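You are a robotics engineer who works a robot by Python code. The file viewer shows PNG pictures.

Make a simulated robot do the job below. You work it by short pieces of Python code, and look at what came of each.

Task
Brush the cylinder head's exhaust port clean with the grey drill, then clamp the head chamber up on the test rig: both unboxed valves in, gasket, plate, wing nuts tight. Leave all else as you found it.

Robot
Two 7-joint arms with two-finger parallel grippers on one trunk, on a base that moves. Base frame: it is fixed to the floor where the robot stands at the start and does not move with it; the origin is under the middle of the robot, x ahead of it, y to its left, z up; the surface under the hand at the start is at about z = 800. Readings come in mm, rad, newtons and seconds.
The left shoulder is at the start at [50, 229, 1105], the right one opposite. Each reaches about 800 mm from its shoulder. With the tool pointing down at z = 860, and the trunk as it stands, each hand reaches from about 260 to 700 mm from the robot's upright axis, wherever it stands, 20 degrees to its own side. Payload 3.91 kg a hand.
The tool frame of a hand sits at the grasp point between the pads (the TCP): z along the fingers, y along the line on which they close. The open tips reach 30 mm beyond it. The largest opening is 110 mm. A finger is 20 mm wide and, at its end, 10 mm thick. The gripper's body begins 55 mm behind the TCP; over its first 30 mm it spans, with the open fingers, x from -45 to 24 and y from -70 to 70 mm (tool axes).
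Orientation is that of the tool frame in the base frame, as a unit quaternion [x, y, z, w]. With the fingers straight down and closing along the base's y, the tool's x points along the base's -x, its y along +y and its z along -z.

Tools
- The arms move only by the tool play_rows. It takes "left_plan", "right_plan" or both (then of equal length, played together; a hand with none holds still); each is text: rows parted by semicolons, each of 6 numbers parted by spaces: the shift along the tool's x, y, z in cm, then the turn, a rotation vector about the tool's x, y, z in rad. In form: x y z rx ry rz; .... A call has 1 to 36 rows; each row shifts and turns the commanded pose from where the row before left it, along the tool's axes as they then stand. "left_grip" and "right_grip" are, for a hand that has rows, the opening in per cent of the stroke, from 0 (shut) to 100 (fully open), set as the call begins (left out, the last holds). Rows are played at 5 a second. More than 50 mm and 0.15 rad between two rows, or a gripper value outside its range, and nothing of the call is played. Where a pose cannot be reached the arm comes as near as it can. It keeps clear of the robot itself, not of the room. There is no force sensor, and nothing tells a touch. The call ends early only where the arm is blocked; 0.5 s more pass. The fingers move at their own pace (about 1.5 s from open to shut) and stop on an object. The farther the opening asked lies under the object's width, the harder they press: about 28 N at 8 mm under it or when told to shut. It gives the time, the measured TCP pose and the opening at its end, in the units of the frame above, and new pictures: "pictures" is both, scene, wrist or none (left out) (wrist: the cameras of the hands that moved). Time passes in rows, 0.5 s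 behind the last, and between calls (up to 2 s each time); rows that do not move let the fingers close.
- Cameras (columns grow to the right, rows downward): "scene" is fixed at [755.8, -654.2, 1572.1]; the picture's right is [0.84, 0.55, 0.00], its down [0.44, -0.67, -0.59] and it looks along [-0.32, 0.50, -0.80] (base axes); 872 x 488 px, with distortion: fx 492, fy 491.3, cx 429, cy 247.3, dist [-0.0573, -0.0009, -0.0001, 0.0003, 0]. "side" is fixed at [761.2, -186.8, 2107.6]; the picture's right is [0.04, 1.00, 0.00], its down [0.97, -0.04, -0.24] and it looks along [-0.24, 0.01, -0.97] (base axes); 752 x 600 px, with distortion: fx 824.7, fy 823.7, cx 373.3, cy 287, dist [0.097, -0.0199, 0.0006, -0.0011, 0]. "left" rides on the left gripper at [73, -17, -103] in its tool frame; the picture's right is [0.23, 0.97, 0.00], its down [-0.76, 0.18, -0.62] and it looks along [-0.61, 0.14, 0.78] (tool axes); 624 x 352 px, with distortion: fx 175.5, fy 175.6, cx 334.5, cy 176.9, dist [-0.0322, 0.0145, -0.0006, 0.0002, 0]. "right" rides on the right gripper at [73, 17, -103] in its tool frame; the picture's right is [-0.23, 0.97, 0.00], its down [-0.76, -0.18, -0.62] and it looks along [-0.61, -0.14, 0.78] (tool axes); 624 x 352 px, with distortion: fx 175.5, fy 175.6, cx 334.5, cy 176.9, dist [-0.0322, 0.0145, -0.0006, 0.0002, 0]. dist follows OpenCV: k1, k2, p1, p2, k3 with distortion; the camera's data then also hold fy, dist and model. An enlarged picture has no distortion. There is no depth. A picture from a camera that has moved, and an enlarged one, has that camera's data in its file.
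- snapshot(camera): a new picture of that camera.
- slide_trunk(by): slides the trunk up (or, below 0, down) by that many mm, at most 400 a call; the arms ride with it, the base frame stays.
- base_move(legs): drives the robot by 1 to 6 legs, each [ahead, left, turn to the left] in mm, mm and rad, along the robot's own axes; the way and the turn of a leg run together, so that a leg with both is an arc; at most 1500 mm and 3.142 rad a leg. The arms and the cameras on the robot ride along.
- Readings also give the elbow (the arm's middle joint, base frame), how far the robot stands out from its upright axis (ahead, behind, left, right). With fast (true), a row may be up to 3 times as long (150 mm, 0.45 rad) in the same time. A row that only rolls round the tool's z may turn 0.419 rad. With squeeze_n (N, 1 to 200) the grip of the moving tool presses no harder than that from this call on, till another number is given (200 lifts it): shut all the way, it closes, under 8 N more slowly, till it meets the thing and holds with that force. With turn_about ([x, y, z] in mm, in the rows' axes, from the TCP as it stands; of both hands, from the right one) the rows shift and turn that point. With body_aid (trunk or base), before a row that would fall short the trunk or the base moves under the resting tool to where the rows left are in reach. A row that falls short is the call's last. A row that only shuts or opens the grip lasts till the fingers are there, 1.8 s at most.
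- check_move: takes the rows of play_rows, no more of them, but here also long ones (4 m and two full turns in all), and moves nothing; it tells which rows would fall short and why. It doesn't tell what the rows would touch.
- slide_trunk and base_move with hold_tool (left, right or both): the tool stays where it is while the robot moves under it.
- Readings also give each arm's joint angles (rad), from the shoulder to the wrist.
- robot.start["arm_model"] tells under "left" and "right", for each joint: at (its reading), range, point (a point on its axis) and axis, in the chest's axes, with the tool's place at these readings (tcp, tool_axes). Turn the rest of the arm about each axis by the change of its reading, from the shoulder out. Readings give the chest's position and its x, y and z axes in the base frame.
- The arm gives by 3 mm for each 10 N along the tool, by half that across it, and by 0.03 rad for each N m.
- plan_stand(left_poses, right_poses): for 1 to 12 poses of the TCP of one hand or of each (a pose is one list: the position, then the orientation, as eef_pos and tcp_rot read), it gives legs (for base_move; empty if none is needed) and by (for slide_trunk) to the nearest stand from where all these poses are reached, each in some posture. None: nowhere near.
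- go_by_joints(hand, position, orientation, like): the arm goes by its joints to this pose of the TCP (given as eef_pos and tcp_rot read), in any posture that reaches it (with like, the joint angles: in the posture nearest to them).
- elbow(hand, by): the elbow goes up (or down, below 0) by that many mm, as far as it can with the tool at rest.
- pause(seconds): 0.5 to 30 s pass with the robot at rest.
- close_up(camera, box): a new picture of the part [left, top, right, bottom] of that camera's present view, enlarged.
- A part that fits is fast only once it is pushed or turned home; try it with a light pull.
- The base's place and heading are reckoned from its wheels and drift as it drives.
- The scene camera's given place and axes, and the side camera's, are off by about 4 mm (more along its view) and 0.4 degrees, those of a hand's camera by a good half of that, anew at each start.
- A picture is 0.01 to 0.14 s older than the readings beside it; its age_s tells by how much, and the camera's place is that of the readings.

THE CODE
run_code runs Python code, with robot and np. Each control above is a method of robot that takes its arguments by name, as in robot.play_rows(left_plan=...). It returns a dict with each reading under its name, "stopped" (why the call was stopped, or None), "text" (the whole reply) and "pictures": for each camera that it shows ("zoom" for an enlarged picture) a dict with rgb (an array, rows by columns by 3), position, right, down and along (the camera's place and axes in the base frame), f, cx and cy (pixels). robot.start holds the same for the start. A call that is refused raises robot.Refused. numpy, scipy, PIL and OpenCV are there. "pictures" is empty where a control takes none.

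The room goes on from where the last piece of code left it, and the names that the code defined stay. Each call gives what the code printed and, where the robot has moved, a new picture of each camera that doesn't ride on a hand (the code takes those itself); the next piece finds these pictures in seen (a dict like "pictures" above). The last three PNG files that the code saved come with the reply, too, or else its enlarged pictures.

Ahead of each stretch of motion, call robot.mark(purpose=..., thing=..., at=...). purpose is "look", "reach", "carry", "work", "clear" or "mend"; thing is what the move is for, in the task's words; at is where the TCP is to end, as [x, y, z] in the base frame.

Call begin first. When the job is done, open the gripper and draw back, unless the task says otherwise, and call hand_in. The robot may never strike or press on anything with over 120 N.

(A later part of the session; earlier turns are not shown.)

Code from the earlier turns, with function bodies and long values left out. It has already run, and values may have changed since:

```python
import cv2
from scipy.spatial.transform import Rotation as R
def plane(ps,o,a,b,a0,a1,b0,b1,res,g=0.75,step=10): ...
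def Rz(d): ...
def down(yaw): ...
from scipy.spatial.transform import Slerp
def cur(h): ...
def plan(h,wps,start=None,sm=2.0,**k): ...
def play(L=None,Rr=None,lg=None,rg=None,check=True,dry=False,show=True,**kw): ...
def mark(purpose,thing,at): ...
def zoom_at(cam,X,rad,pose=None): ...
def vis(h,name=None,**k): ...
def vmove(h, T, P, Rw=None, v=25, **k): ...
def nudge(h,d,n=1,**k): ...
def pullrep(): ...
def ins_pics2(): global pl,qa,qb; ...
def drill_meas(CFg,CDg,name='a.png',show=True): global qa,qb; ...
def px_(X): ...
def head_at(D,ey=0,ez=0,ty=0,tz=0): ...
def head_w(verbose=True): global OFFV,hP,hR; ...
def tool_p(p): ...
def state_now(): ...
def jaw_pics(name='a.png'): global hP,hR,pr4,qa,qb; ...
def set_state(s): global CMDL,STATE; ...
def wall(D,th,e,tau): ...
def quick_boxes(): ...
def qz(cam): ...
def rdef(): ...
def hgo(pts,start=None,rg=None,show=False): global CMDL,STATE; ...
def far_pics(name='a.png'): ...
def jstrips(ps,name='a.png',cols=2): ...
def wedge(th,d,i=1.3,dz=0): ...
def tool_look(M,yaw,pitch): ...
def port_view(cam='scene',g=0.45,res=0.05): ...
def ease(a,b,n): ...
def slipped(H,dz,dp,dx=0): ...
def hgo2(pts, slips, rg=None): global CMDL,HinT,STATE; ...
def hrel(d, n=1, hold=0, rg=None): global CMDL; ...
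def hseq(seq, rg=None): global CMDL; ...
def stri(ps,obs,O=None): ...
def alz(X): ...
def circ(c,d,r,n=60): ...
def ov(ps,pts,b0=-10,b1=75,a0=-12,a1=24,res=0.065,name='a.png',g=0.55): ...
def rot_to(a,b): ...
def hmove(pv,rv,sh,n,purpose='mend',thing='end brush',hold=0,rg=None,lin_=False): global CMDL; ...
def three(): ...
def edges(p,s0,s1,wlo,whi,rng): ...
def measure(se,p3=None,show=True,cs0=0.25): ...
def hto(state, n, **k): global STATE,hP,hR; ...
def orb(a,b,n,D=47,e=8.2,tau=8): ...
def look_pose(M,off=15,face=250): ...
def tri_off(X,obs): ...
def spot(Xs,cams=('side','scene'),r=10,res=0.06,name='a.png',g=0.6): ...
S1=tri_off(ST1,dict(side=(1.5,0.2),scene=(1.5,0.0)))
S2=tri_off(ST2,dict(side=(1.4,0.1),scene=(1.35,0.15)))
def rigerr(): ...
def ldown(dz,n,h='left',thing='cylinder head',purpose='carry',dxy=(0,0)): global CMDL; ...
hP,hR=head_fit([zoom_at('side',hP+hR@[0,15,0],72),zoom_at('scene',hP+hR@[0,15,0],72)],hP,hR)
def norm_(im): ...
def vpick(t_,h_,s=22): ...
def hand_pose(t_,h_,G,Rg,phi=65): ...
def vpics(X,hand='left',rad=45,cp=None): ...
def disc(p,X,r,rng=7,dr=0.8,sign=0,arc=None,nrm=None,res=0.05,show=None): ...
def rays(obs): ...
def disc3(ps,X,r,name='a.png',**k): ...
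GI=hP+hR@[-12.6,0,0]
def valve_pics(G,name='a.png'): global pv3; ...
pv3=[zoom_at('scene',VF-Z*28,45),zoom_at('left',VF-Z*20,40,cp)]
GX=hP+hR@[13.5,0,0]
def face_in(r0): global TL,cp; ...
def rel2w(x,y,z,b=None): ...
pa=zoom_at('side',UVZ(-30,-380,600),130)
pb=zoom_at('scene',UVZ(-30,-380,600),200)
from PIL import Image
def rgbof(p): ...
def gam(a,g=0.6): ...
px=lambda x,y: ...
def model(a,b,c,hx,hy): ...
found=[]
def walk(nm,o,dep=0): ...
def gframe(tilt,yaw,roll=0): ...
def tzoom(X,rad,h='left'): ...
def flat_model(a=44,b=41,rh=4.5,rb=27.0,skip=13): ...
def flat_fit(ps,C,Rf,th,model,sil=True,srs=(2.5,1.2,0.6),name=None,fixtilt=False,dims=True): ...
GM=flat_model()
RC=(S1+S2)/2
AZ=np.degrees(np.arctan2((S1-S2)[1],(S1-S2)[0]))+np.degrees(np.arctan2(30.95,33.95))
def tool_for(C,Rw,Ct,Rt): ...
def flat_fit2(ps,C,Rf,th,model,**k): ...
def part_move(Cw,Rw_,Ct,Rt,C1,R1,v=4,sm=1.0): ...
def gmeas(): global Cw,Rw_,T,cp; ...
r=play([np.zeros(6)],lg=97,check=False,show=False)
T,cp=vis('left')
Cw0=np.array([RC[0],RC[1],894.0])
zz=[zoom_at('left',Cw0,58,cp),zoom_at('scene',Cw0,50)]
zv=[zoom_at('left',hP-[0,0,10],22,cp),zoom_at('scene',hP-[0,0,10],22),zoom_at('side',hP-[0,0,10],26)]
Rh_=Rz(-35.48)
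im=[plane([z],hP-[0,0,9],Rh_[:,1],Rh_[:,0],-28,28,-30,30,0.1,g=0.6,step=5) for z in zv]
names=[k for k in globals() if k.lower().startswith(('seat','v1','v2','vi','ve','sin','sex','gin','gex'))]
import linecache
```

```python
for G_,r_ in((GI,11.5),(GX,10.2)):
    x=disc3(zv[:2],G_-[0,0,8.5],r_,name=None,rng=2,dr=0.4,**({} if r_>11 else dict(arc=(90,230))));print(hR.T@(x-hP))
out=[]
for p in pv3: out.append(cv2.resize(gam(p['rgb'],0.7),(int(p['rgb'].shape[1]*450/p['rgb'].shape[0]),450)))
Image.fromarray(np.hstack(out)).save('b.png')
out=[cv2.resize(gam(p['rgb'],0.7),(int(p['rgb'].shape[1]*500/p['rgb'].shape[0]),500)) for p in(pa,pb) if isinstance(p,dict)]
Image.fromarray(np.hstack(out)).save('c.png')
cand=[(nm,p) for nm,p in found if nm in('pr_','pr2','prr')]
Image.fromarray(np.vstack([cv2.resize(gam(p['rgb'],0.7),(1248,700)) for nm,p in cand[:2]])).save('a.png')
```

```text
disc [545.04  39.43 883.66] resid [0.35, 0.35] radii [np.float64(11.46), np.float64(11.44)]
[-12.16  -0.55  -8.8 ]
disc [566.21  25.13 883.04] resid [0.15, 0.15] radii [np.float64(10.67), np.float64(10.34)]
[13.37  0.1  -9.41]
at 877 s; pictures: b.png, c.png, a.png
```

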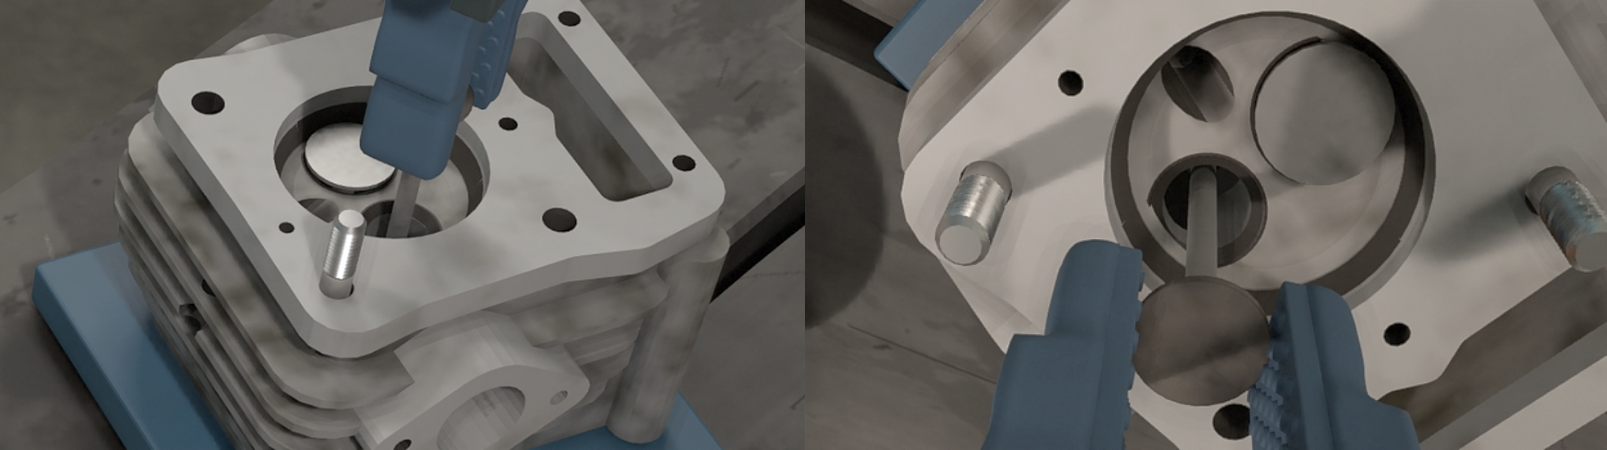

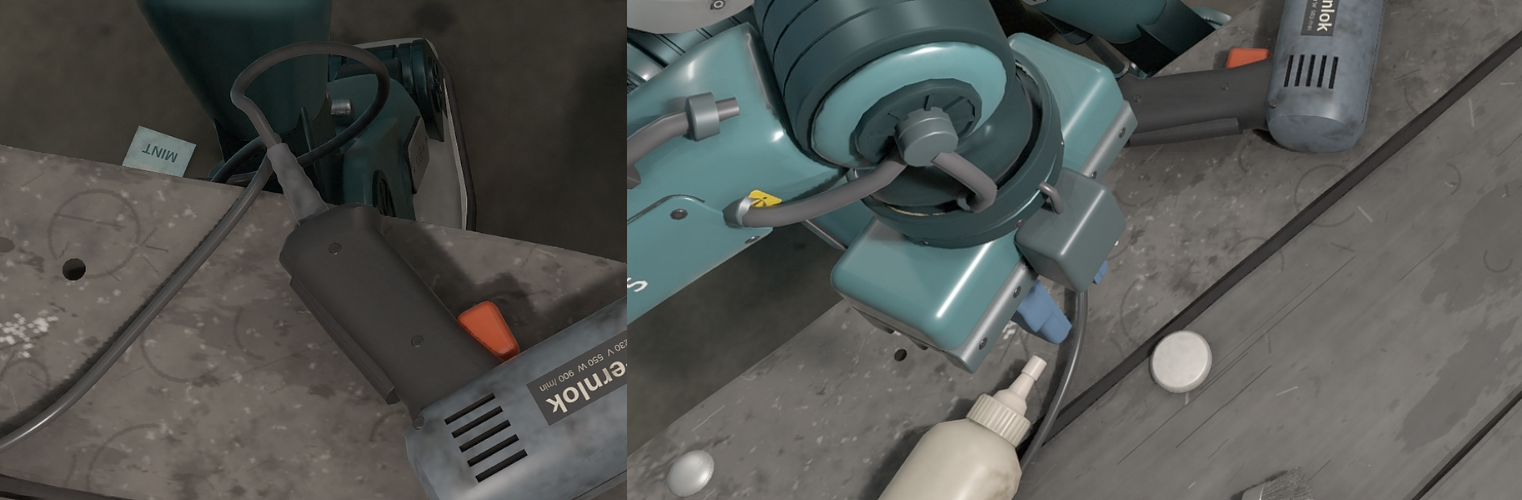

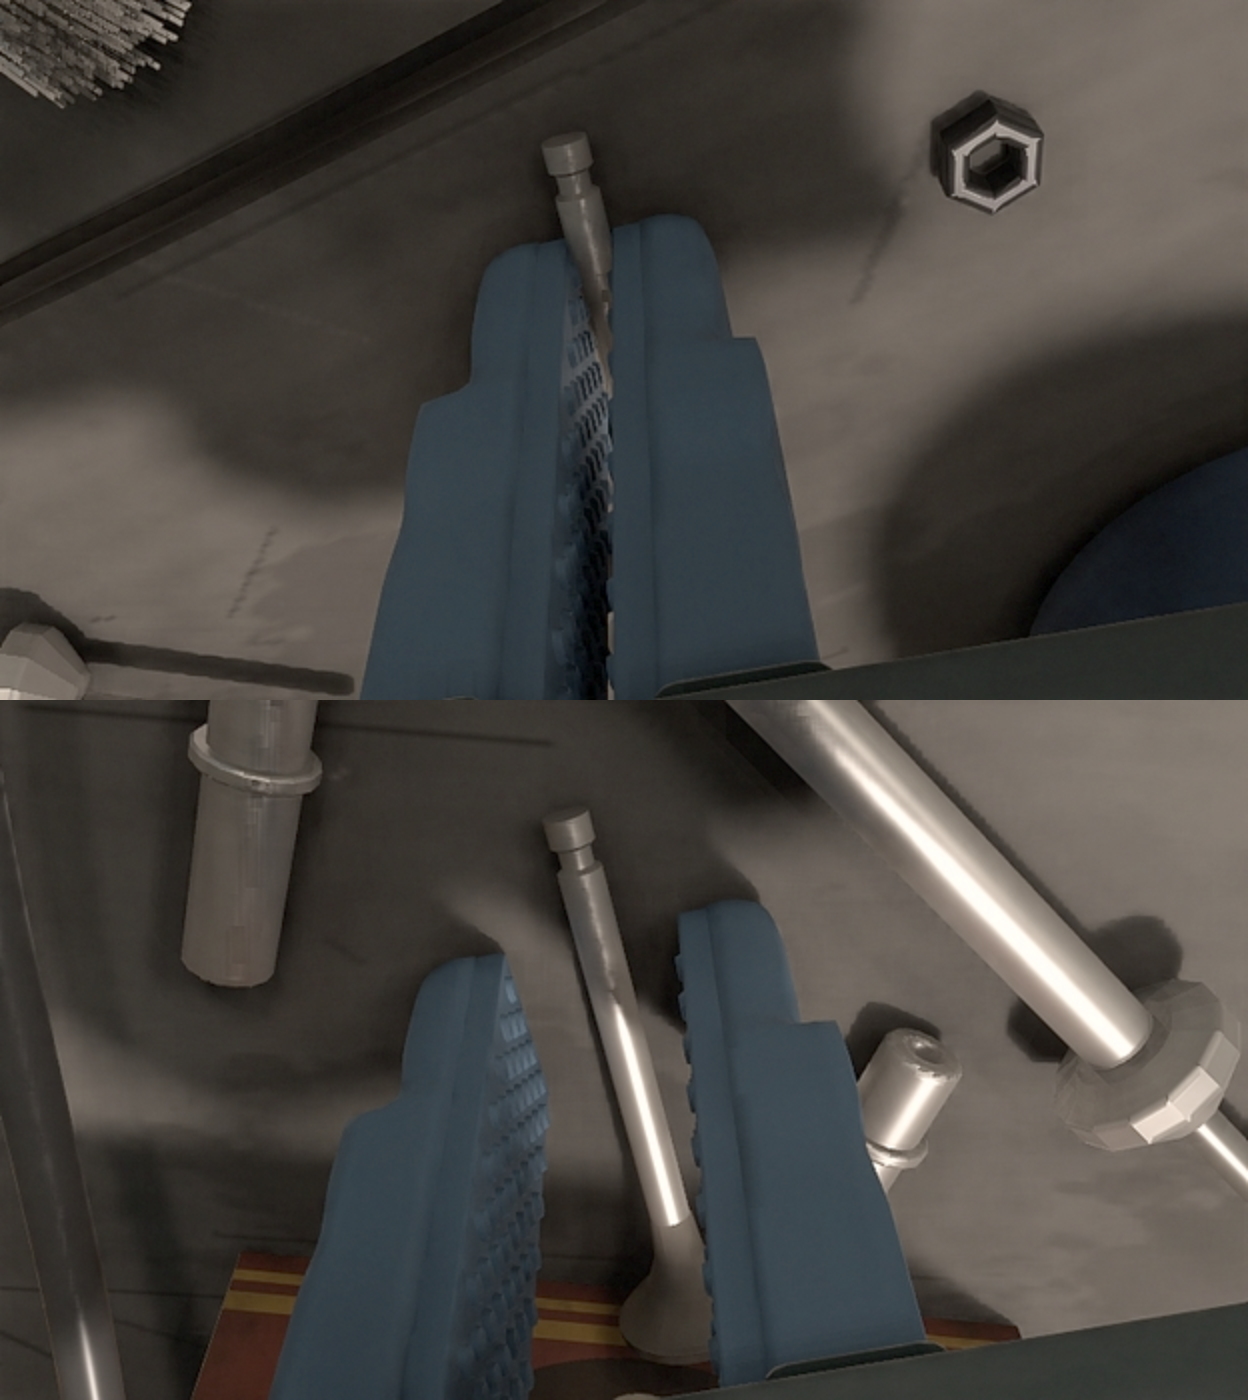

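```python
PC=np.array([996.98,148.1,825.0]);PY=-11.75
Pp=PC+[0,0,22.0]
P0,R0=cur('left')
Rmid=Slerp([0,1],R.from_matrix([R0,down(PY)]))(0.04).as_matrix()
L=plan('left',[(P0+[0,0,38],None,20),(P0+[35,10,62],Rmid,35),(Pp+[-30,-4,85],down(PY-4),42),(Pp+[-1,2,45],down(PY),22),(Pp+[-1,2,32],down(PY),14)],w=0.14)
print(len(L));mark('reach','plate',Pp)
r=play(L,lg=99)
T,cp=vis('left');print(T[0]-Pp)
PM=flat_model(rb=0,skip=0)
zz=[zoom_at('left',PC,62,cp),zoom_at('scene',PC,55)]
Cw,Rw_=flat_fitb(zz,PC,Rz(PY+90),10,PM,sil=False,name='a.png',srs=(1.8,0.8,0.5))
print('in tool',T[1].T@(Cw-T[0]),(T[1].T@Rw_)[:,2]*100)
```

```text
22
t 881.5 stopped: None
  left [994.52 148.51 875.4 ] yaw -12.1 z [  -0.58    0.25 -100.  ] w 99.5 q [ 1.53  1.13 -1.71  0.78  1.69 -1.44  0.5 ]
  right [ 218.94 -227.85 1058.9 ] yaw -60.6 z [  -0.27   -0.08 -100.  ] w 18.4 q [ 1.84  0.94 -1.47  1.86  1.83 -1.83  0.96]
left inliers 18 of 20 med 0.12 dpos [-0.97  1.71  0.9 ] drot mrad [0.22 4.6  0.12]
 tool by vision [994.28 148.39 876.78] reading [994.52 148.51 875.4 ] z [  -0.86    0.18 -100.  ]
[-2.7   0.29 29.78]
flat [997.14 148.52 824.57] n [ -0.16   0.16 100.  ] x az 78.25 dk [0.09 0.03 0.07 0.  ] n [101, 101] med 0.117
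in tool [-3.23  0.72 52.18] [  1.07   0.13 -99.99]
at 881 s; pictures: scene, side, a.png
```

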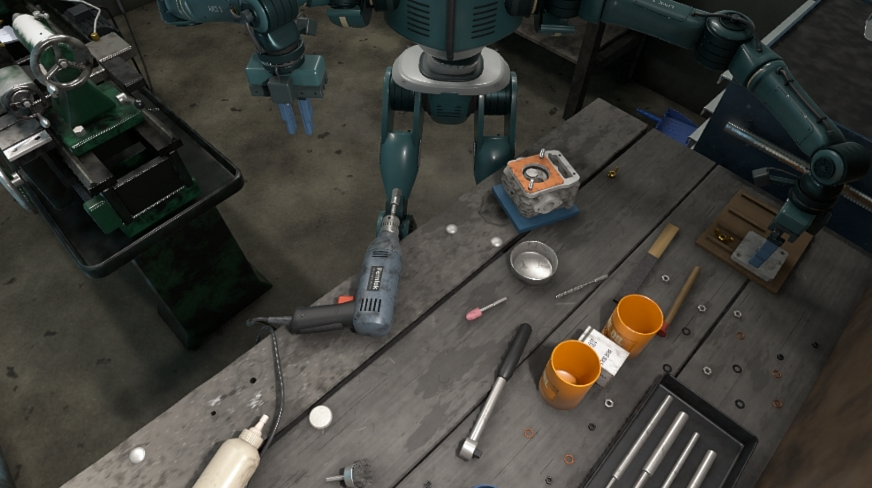

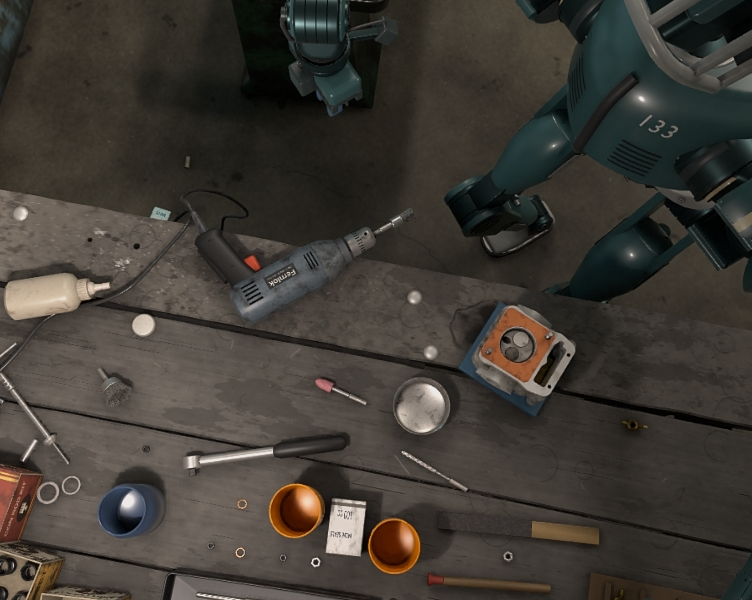

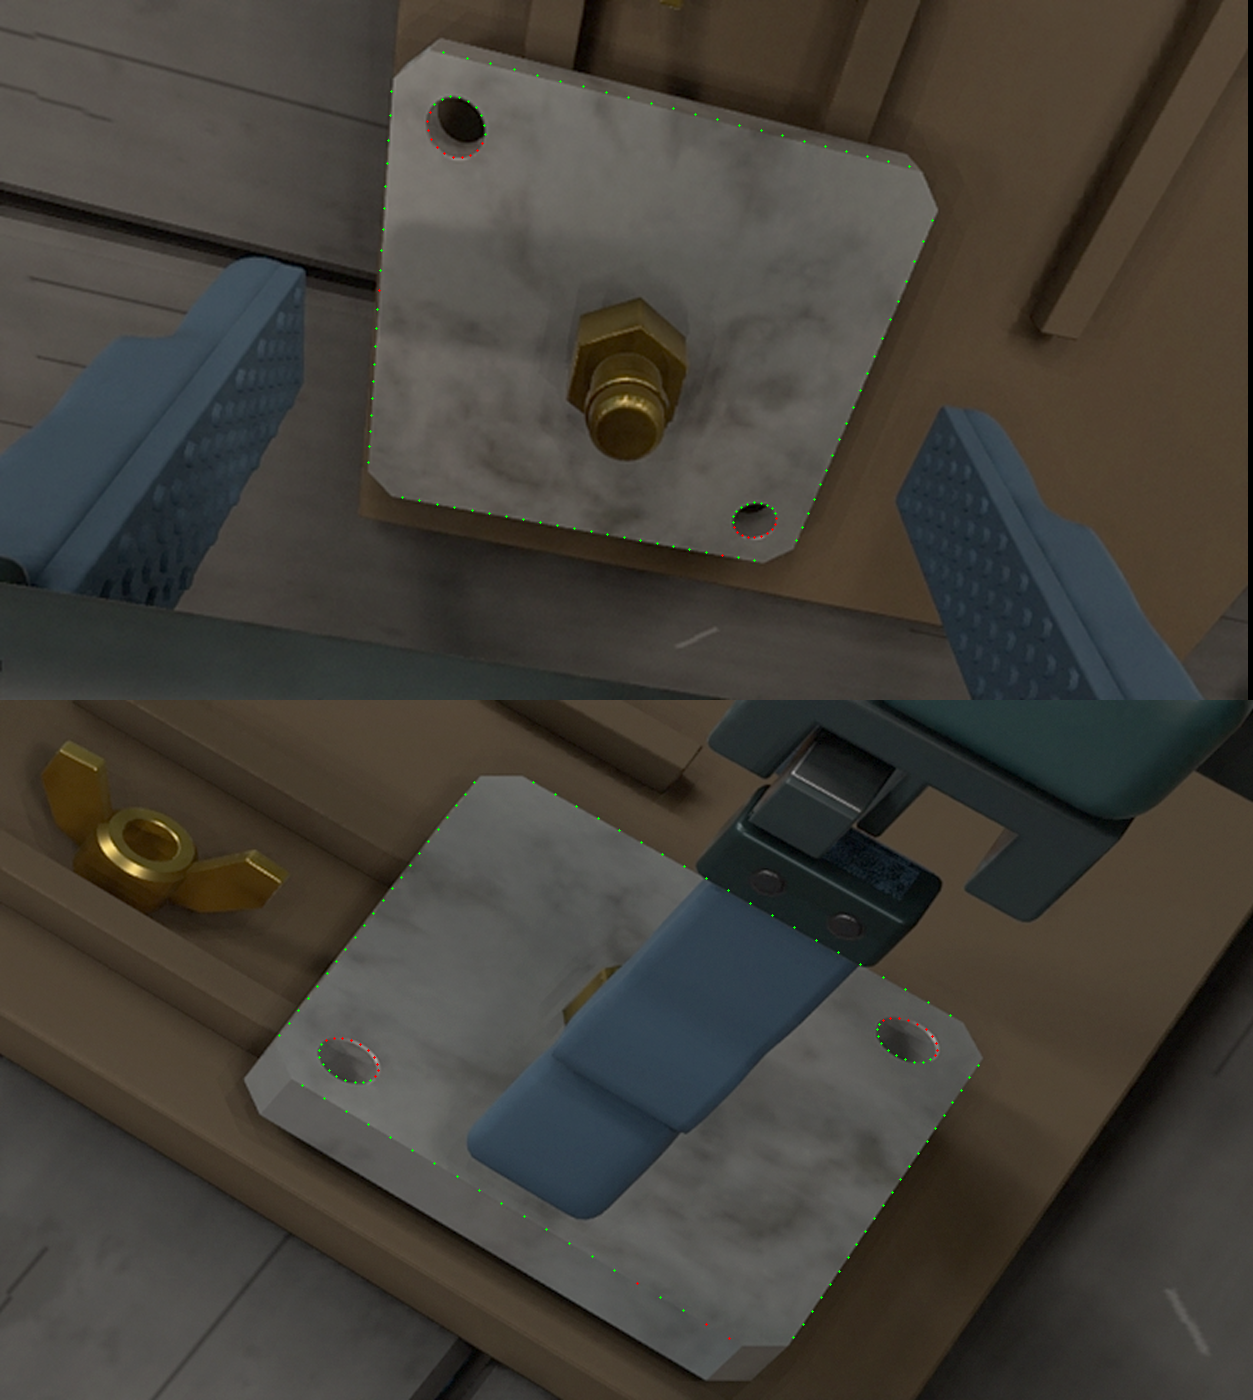

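```python
PC=Cw.copy();Pp=PC+[0,0,21.3]
zA1=zoom_at('left',(923,152,818),30,cp)
r=play(vmove('left',T,Pp,down(-11.75),v=12),show=False)
T,cp=vis('left');e=T[1].T@(PC-T[0]);print(e)
zA2=zoom_at('left',(923,152,818),30,cp)
if abs(e[0])<2.5 and abs(e[1])<2.5 and 19.5<e[2]<23.5:
    r=play([np.zeros(6)],lg=0,check=False,show=False,squeeze_n=200);print(r['left_gripper_width'])
    z=tzoom([0,0,21],60)
    Cp_t,Rp_t=flat_fitb([z],e,T[1].T@Rz(78.25),10,PM,sil=False,name='a.png',srs=(1.8,0.8,0.5),dims=False)
zs=zoom_at('side',hP,50);Image.fromarray(gam(zs['rgb'],0.7)).save('b.png')
```

```text
left inliers 19 of 21 med 0.18 dpos [-0.91  1.15  1.39] drot mrad [-1.13 -0.48  0.7 ]
 tool by vision [997.2  149.98 846.55] reading [999.04 147.86 844.8 ] z [  -0.04   -0.55 -100.  ]
[-0.22 -1.33 21.98]
87.7
flat [ 0.09  0.   20.96] n [  -0.91    0.18 -100.  ] x az 90.02 dk [-0.  0.  0.  0.] n [103] med 0.062
at 884 s; pictures: scene, side, a.png, b.png
```

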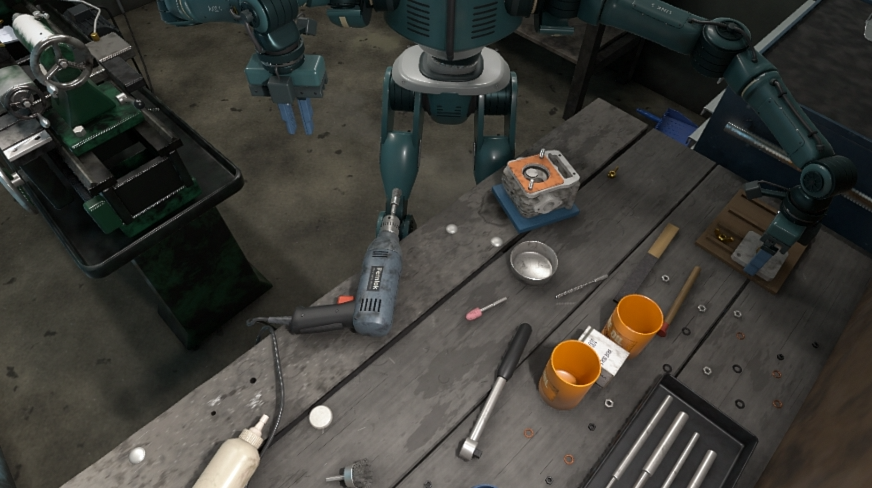

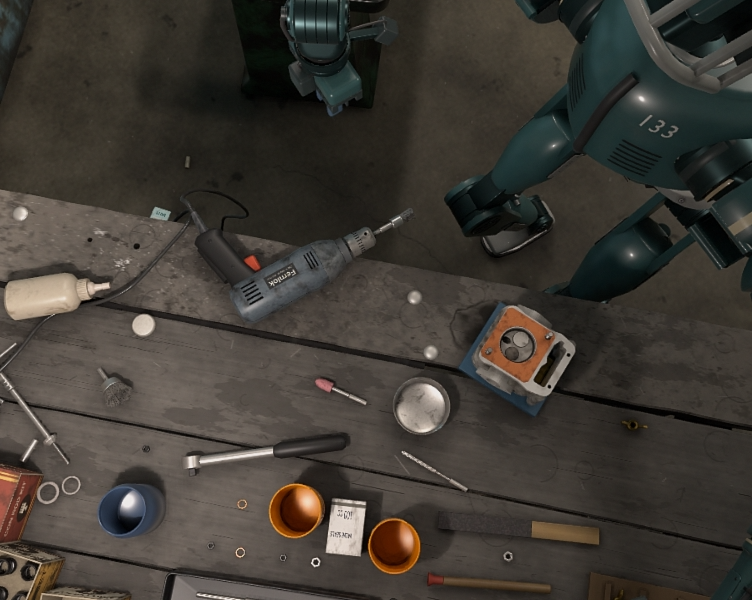

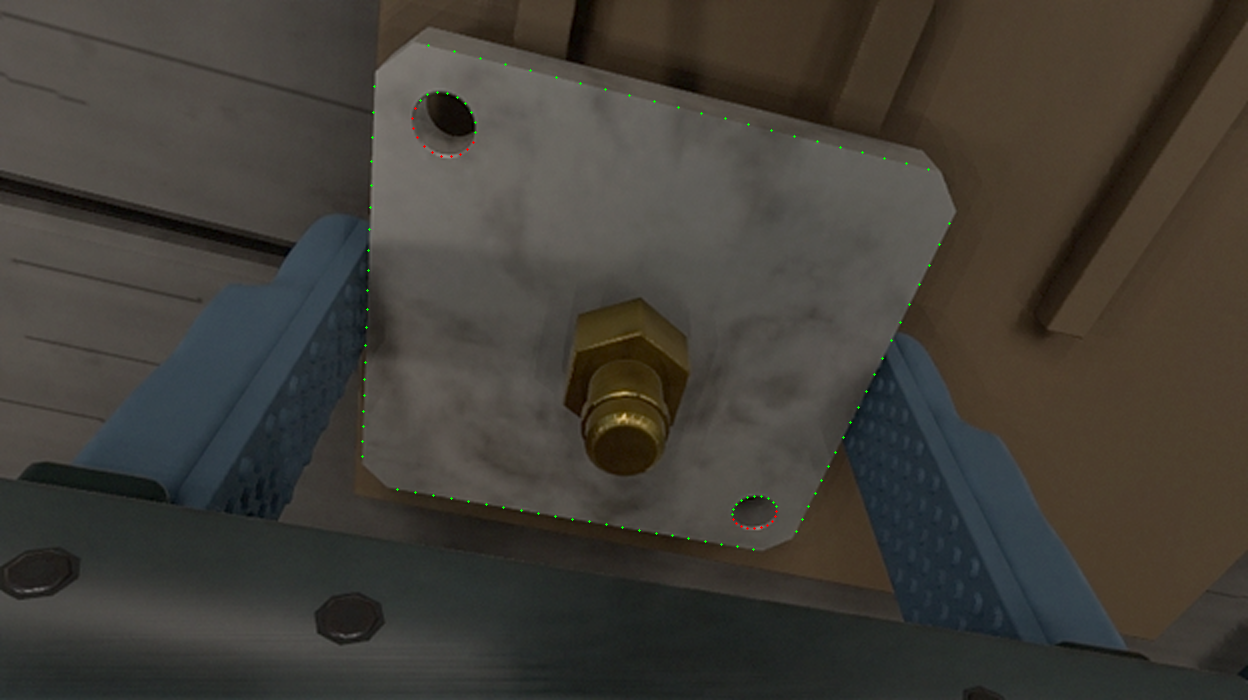

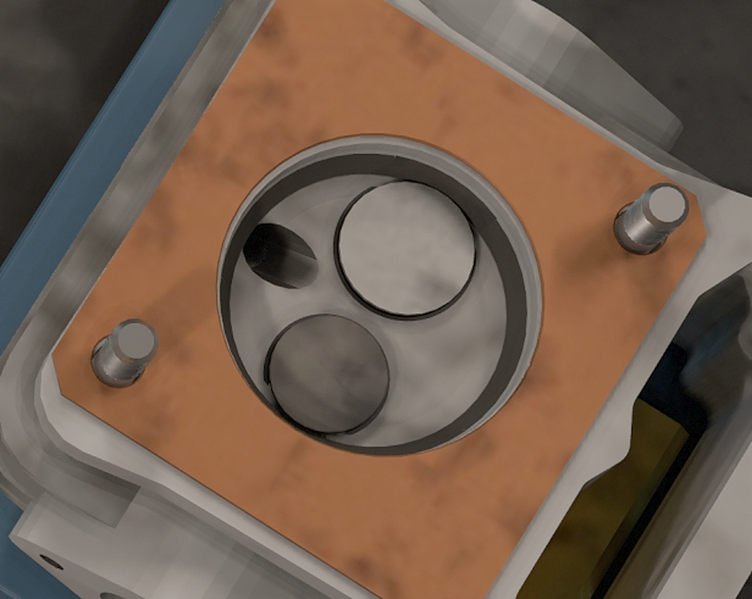

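```python
Ph,Rh=tool_for([RC[0],RC[1],937.5],Rz(AZ),Cp_t,Rp_t)
P0,R0=cur('left')
Rmid=Slerp([0,1],R.from_matrix([R0,Rh]))(0.9).as_matrix()
L=plan('left',[(P0+[0,0,32],None,14),(P0+[-25,-5,72],None,28),(Ph+[45,12,40],Rmid,38),(Ph+[0,-1,13],Rh,22),(Ph+[0,-1,0],Rh,10)])
print(len(L));mark('carry','plate',Ph-[0,0,33])
r=play(L)
def pmeas():
    global T,cp,Cw,Rw_
    T,cp=vis('left');Cw0=T[0]+T[1]@Cp_t;Rw0=T[1]@Rp_t
    zz=[zoom_at('left',Cw0,58,cp),zoom_at('scene',Cw0-[0,0,8],52)]
    Cw,Rw_=flat_fitb(zz,Cw0,Rw0,10,PM,sil=False,name='a.png',srs=(1.5,0.8,0.5),dims=False)
    print('in tool',T[1].T@(Cw-T[0]),(T[1].T@Rw_)[:,2]*100,'by tool',Cw0)
    for s,Sx in((1,S1),(-1,S2)): print('hole bottom-stud',(Cw+Rw_@[s*33.95,-s*30.95,-10]-Sx).round(2))
pmeas()
```

```text
24
t 889.0 stopped: None
  left [554.84  31.7  958.9 ] yaw -125.6 z [ -1.32  -0.93 -99.99] w 87.7 q [ 1.72  0.93 -1.61  2.2   1.69 -1.57  0.14]
  right [ 218.74 -227.85 1058.8 ] yaw -60.6 z [  -0.35    0.2  -100.  ] w 18.4 q [ 1.84  0.94 -1.47  1.87  1.82 -1.83  0.96]
left inliers 26 of 32 med 0.10 dpos [ 1.9  -0.77  0.97] drot mrad [3.55 1.12 3.16]
 tool by vision [556.27  31.36 959.52] reading [554.84  31.7  958.9 ] z [ -1.28  -0.81 -99.99]
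flat [556.31  31.3  938.63] n [ 1.08  0.16 99.99] x az -35.37 dk [-0.   -0.06  0.    0.  ] n [103, 72] med 0.136
in tool [ 0.27  0.19 20.89] [  -0.64    0.21 -100.  ] by tool [556.05  31.26 938.56]
hole bottom-stud [ 1.54 -1.61 13.28]
hole bottom-stud [ 1.26 -1.71 13.4 ]
at 889 s; pictures: scene, side, a.png
```

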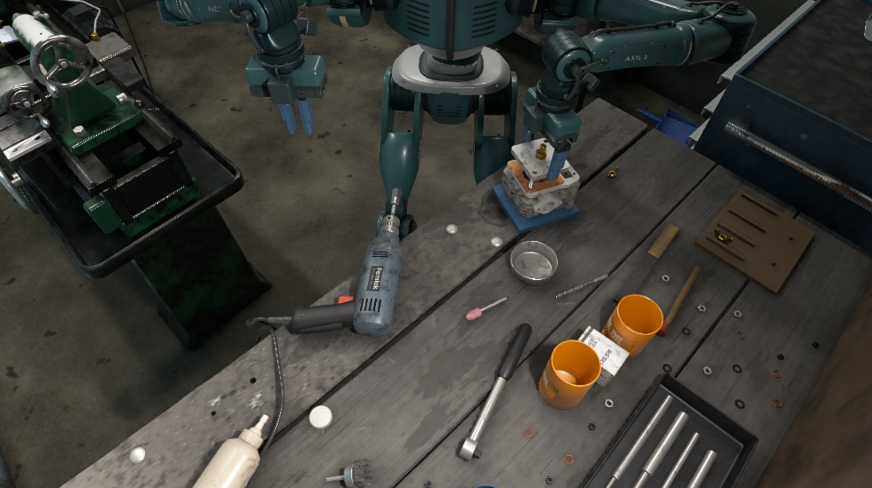

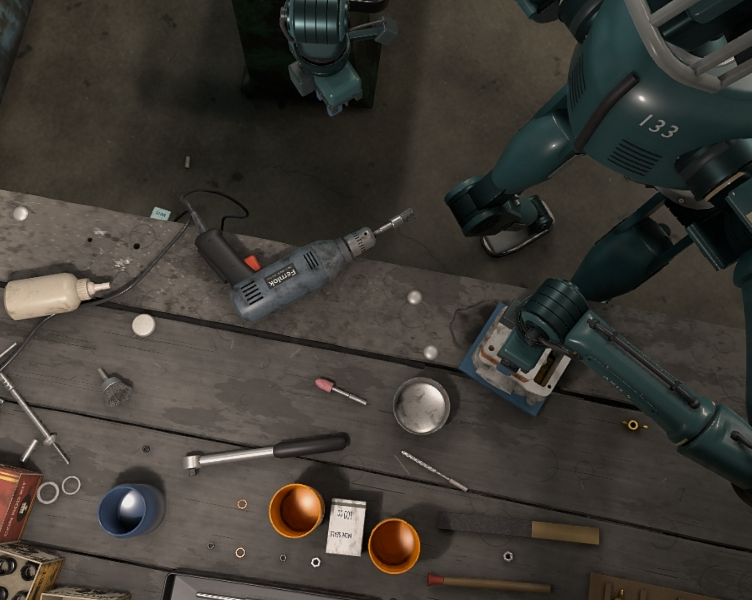

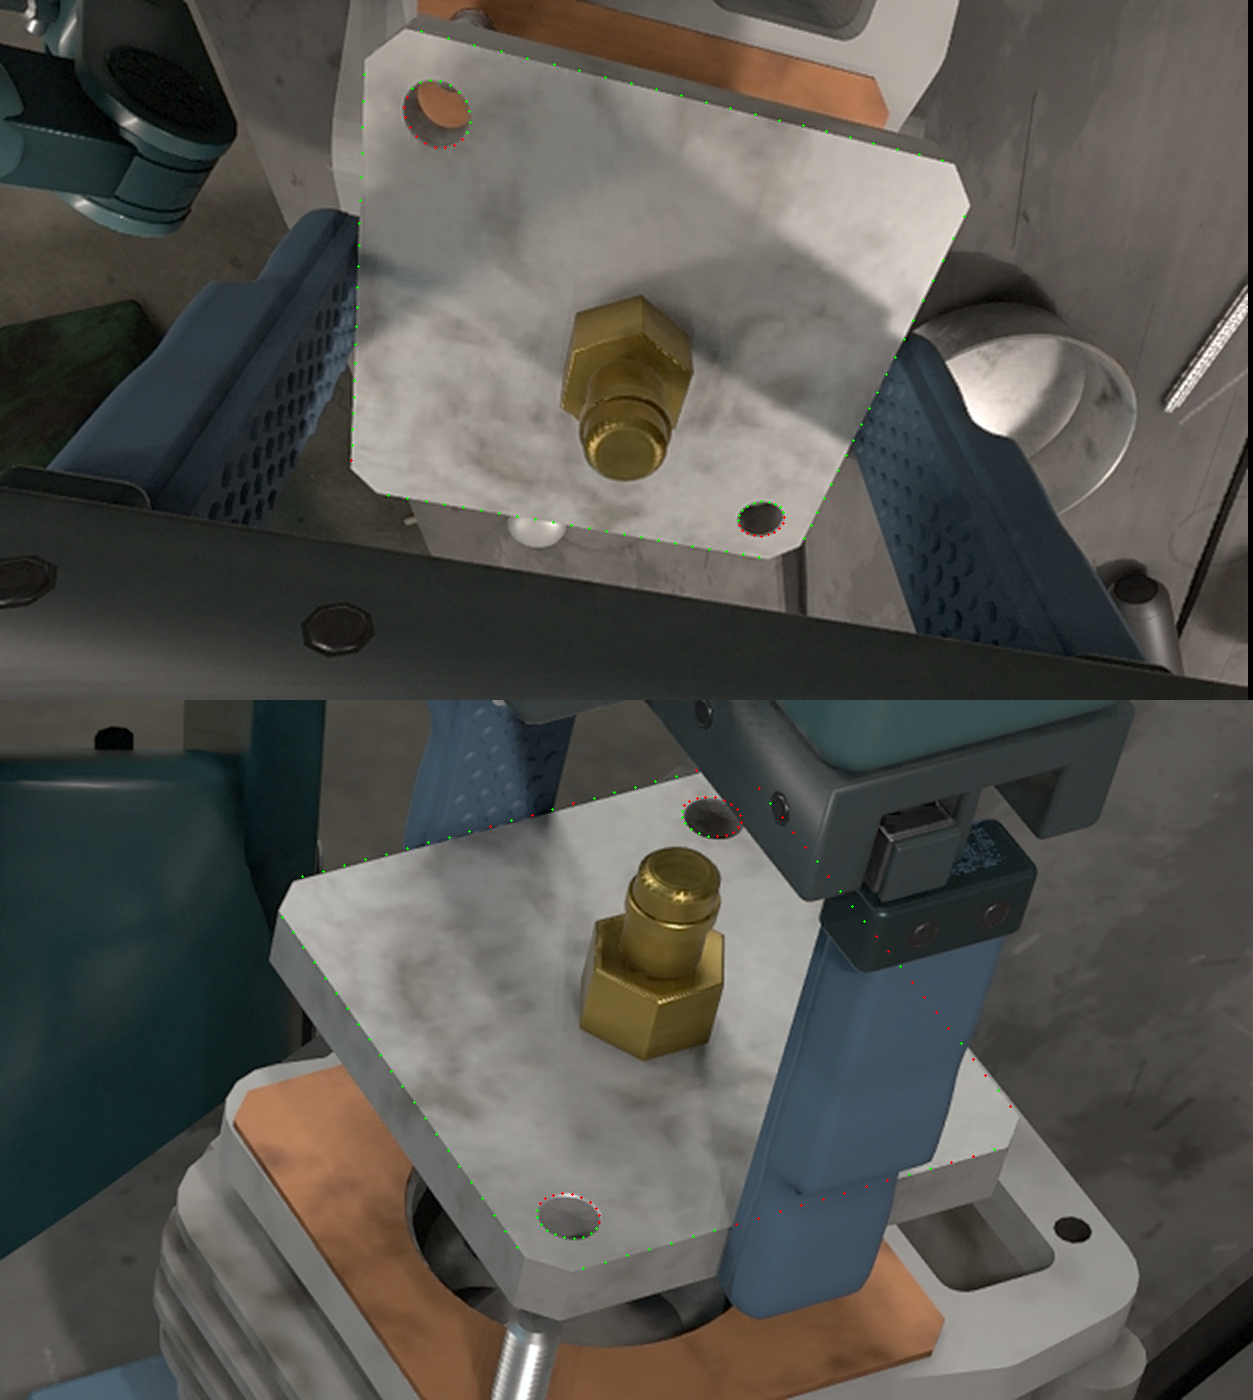

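```python
L,e=part_move(Cw,Rw_,Cp_t,Rp_t,[RC[0],RC[1]+0.1,927.8],Rz(AZ))
r=play(L,check=False,show=False);print(len(L),cur('left')[0])
pmeas()
```

```text
4 [552.46  34.03 949.6 ]
left inliers 28 of 33 med 0.12 dpos [ 1.51 -0.41  0.23] drot mrad [1.56 2.09 3.57]
 tool by vision [554.89  33.41 949.73] reading [552.46  34.03 949.6 ] z [   0.02   -0.15 -100.  ]
flat [555.18  33.49 928.83] n [ -0.25  -0.26 100.  ] x az -35.34 dk [-0.  -0.1  0.   0. ] n [104, 87] med 0.121
in tool [ 0.26  0.17 20.9 ] [  -0.47    0.04 -100.  ] by tool [554.95  33.45 928.77]
hole bottom-stud [0.57 0.63 3.42]
hole bottom-stud [0.25 0.53 3.65]
at 890 s; pictures: scene, side, a.png
```

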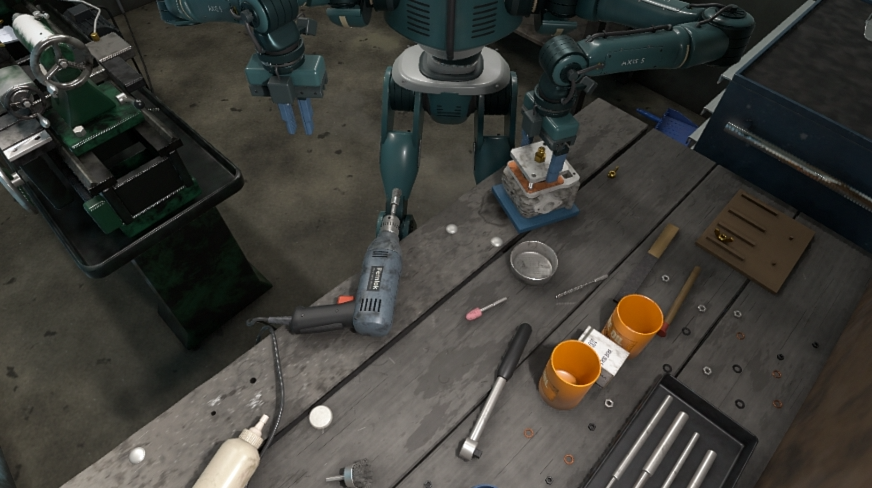

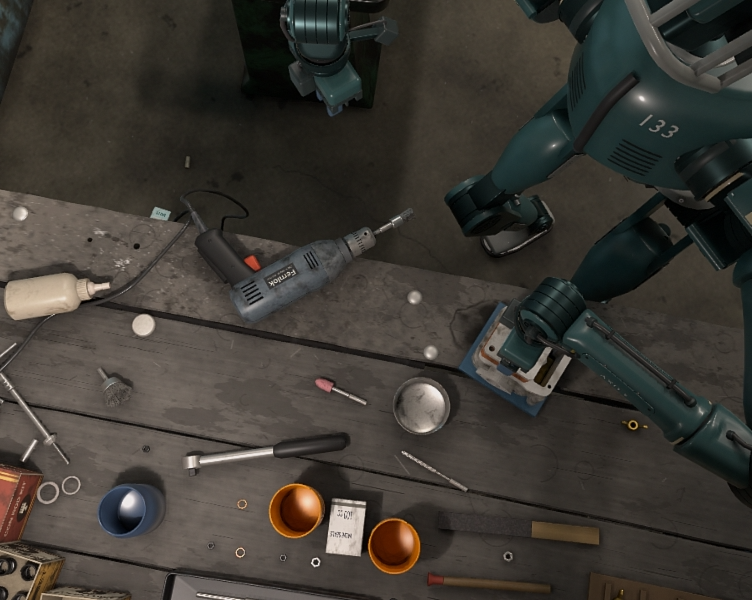

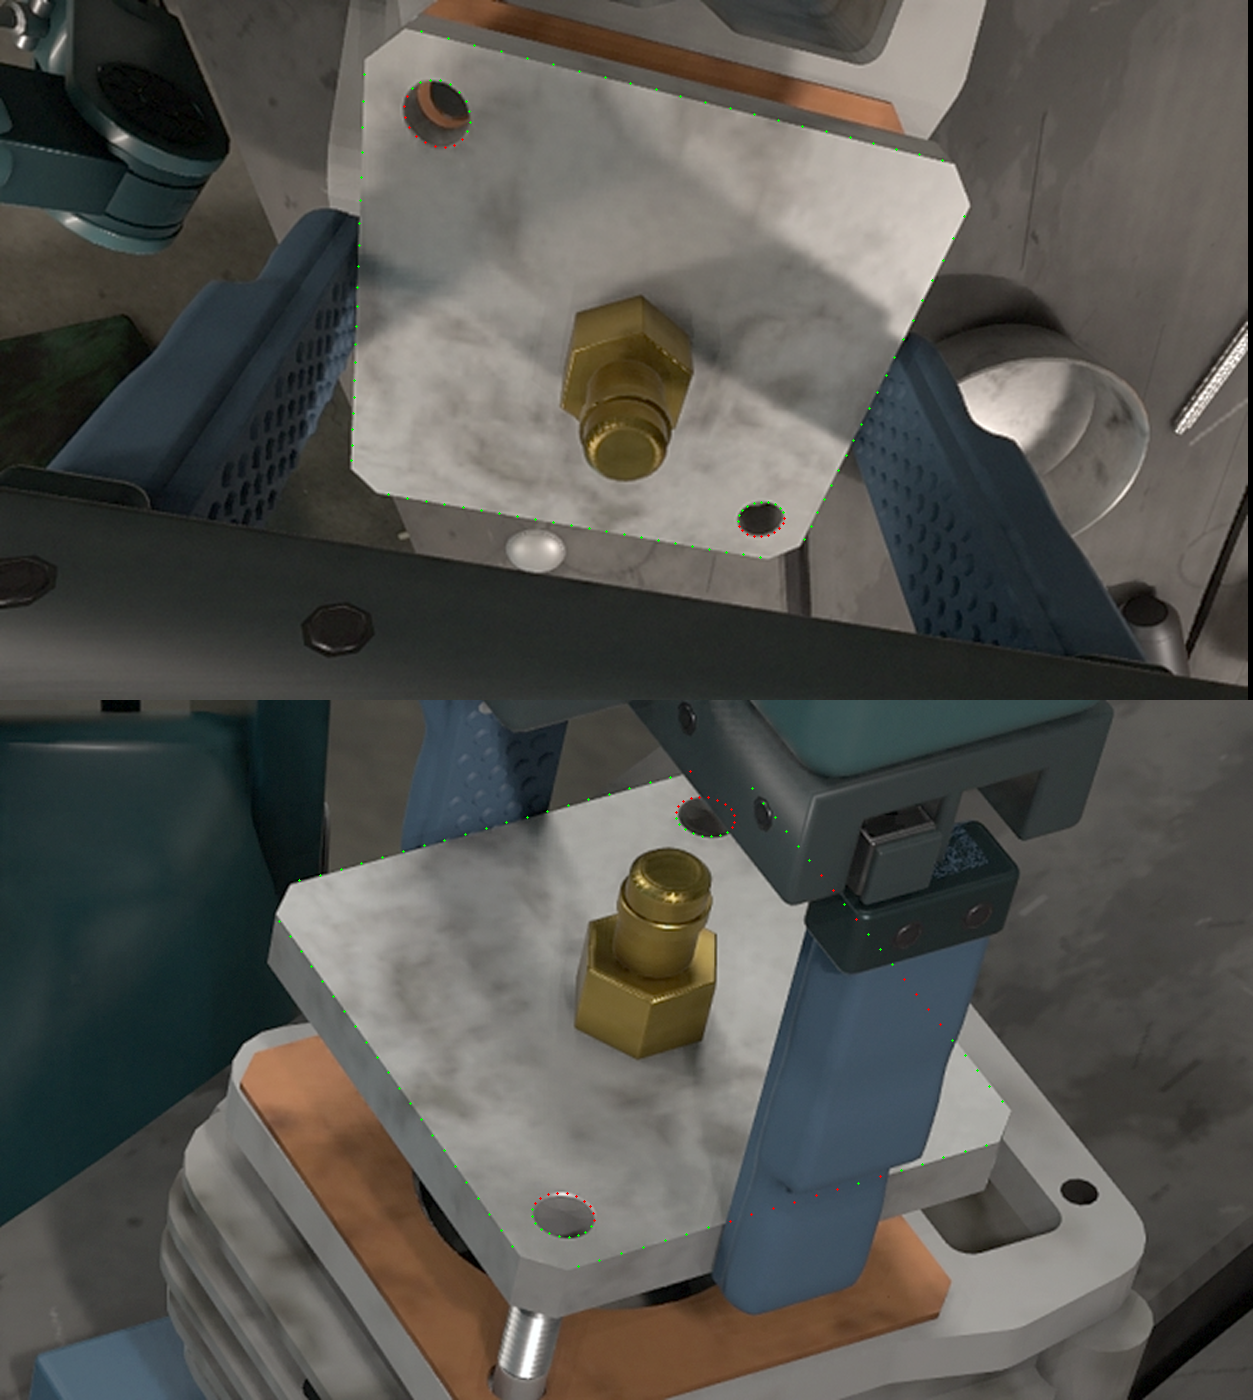

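```python
Rw=cur('left')[1]
rows=[np.r_[Rw.T@np.array(v)/10,0,0,-0.001] for v in([-0.4,-0.5,-2.0],[0,0,-3.5],[0,0,-3.5])]
r=play(rows,check=False,show=False);print(cur('left')[0]);pmeas()
if Cw[2]<921.5 and abs((T[1].T@(Cw-T[0]))[2]-20.9)<0.7 and Rw_[2,2]>0.9997:
    d=np.r_[(RC-Cw)[:2]*0.7,904.0-Cw[2]];print(d)
    r=nudge('left',d,5,show=False);print(cur('left')[0]);pmeas()
```

```text
[552.97  33.84 940.7 ]
left inliers 27 of 27 med 0.13 dpos [ 0.98 -0.93  0.95] drot mrad [ 1.55 -0.9   4.19]
 tool by vision [554.77  32.21 940.8 ] reading [552.97  33.84 940.7 ] z [   0.33   -0.05 -100.  ]
flat [555.11  32.4  920.1 ] n [ -0.66  -0.59 100.  ] x az -35.38 dk [-0.  -0.1  0.   0. ] n [104, 82] med 0.106
in tool [ 0.32  0.11 20.7 ] [  -0.72    0.1  -100.  ] by tool [554.9   32.27 919.85]
hole bottom-stud [ 0.51 -0.43 -5.42]
hole bottom-stud [ 0.24 -0.53 -4.97]
[ -0.22   0.38 -16.1 ]
[552.67  33.73 924.7 ]
left inliers 23 of 24 med 0.15 dpos [ 1.39 -0.96 -0.74] drot mrad [ 3.44 -1.03  3.87]
 tool by vision [554.03  32.33 924.9 ] reading [552.67  33.73 924.7 ] z [   0.45   -0.23 -100.  ]
flat [554.47  32.73 904.73] n [-0.89 -0.74 99.99] x az -35.38 dk [-0.1  -0.15 -0.    0.  ] n [102, 82] med 0.100
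in tool [ 0.56  0.03 20.18] [ -1.05   0.21 -99.99] by tool [554.18  32.36 903.95]
hole bottom-stud [ -0.12  -0.09 -20.84]
hole bottom-stud [ -0.38  -0.18 -20.29]
at 892 s; pictures: scene, side, a.png
```

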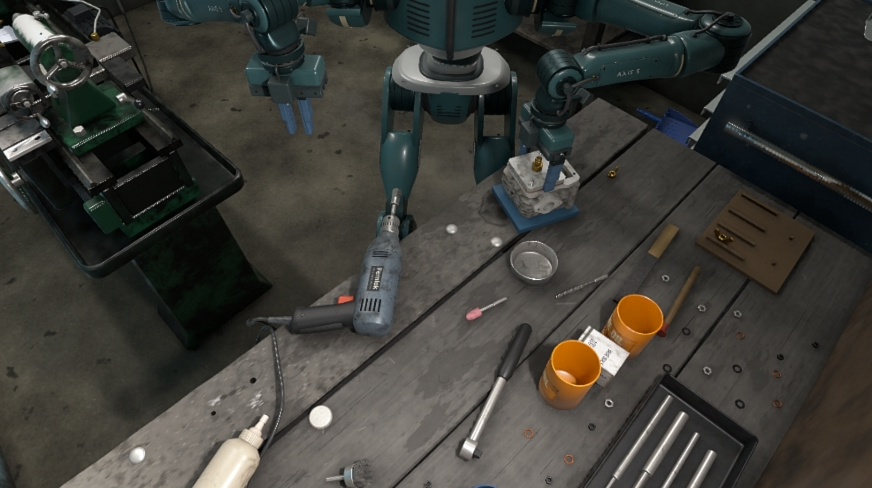

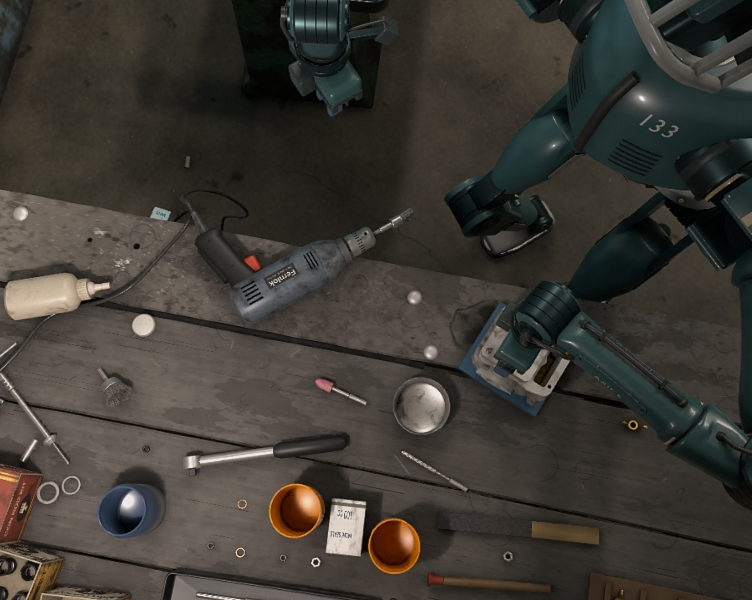

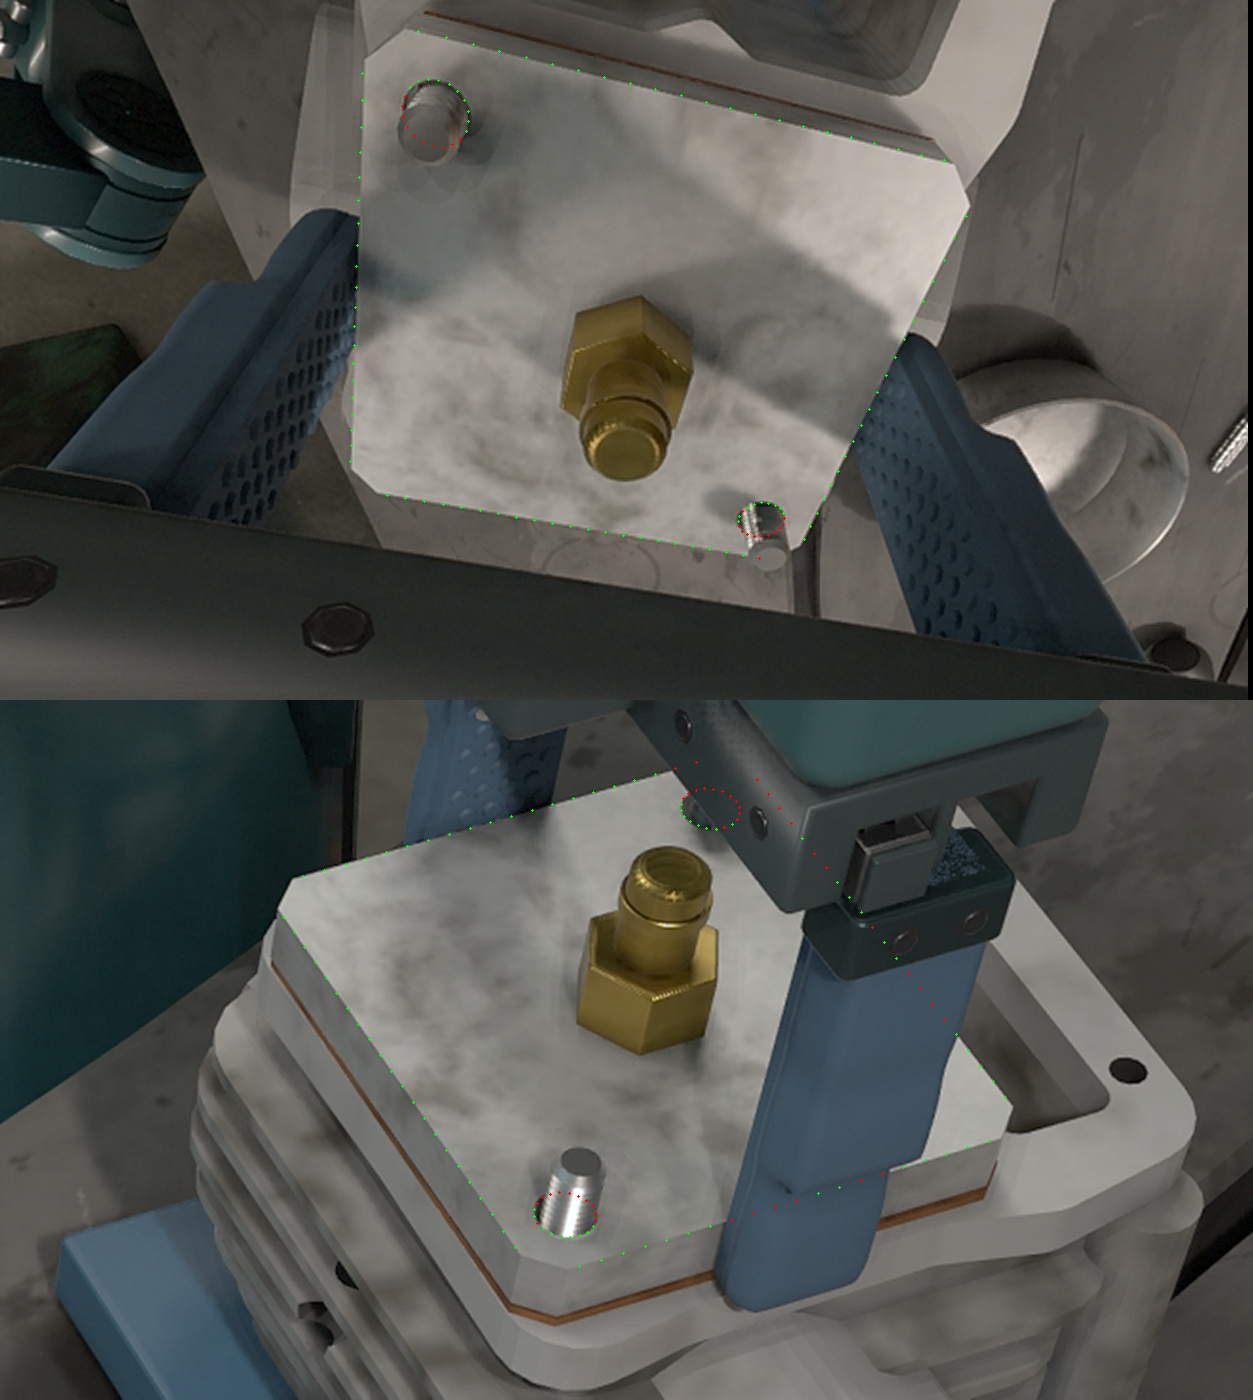

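```python
NB0=np.array([671,215,811.]);NA0=np.array([923,156,819.])
zB=[zoom_at('side',NB0,26),zoom_at('scene',NB0,26)];zA=[zA1,zA2,zoom_at('scene',NA0,26)]
def sq(z,h=600,g=0.6): return cv2.resize(gam(z['rgb'],g),(int(z['rgb'].shape[1]*h/z['rgb'].shape[0]),h),interpolation=cv2.INTER_CUBIC)
Image.fromarray(np.hstack([sq(z) for z in zB])).save('a.png');Image.fromarray(np.vstack([np.hstack([sq(z,450) for z in zA[:2]]),np.pad(sq(zA[2],450),((0,0),(0,2*sq(zA[0],450).shape[1]-sq(zA[2],450).shape[1]),(0,0)))]) if sq(zA[0],450).shape==sq(zA[1],450).shape else np.hstack([sq(z,350) for z in zA])).save('b.png')
print([z['rgb'].shape for z in zB+zA])
```

```text
[(599, 752, 3), (487, 872, 3), (350, 624, 3), (350, 624, 3), (487, 872, 3)]
at 892 s; pictures: a.png, b.png
```

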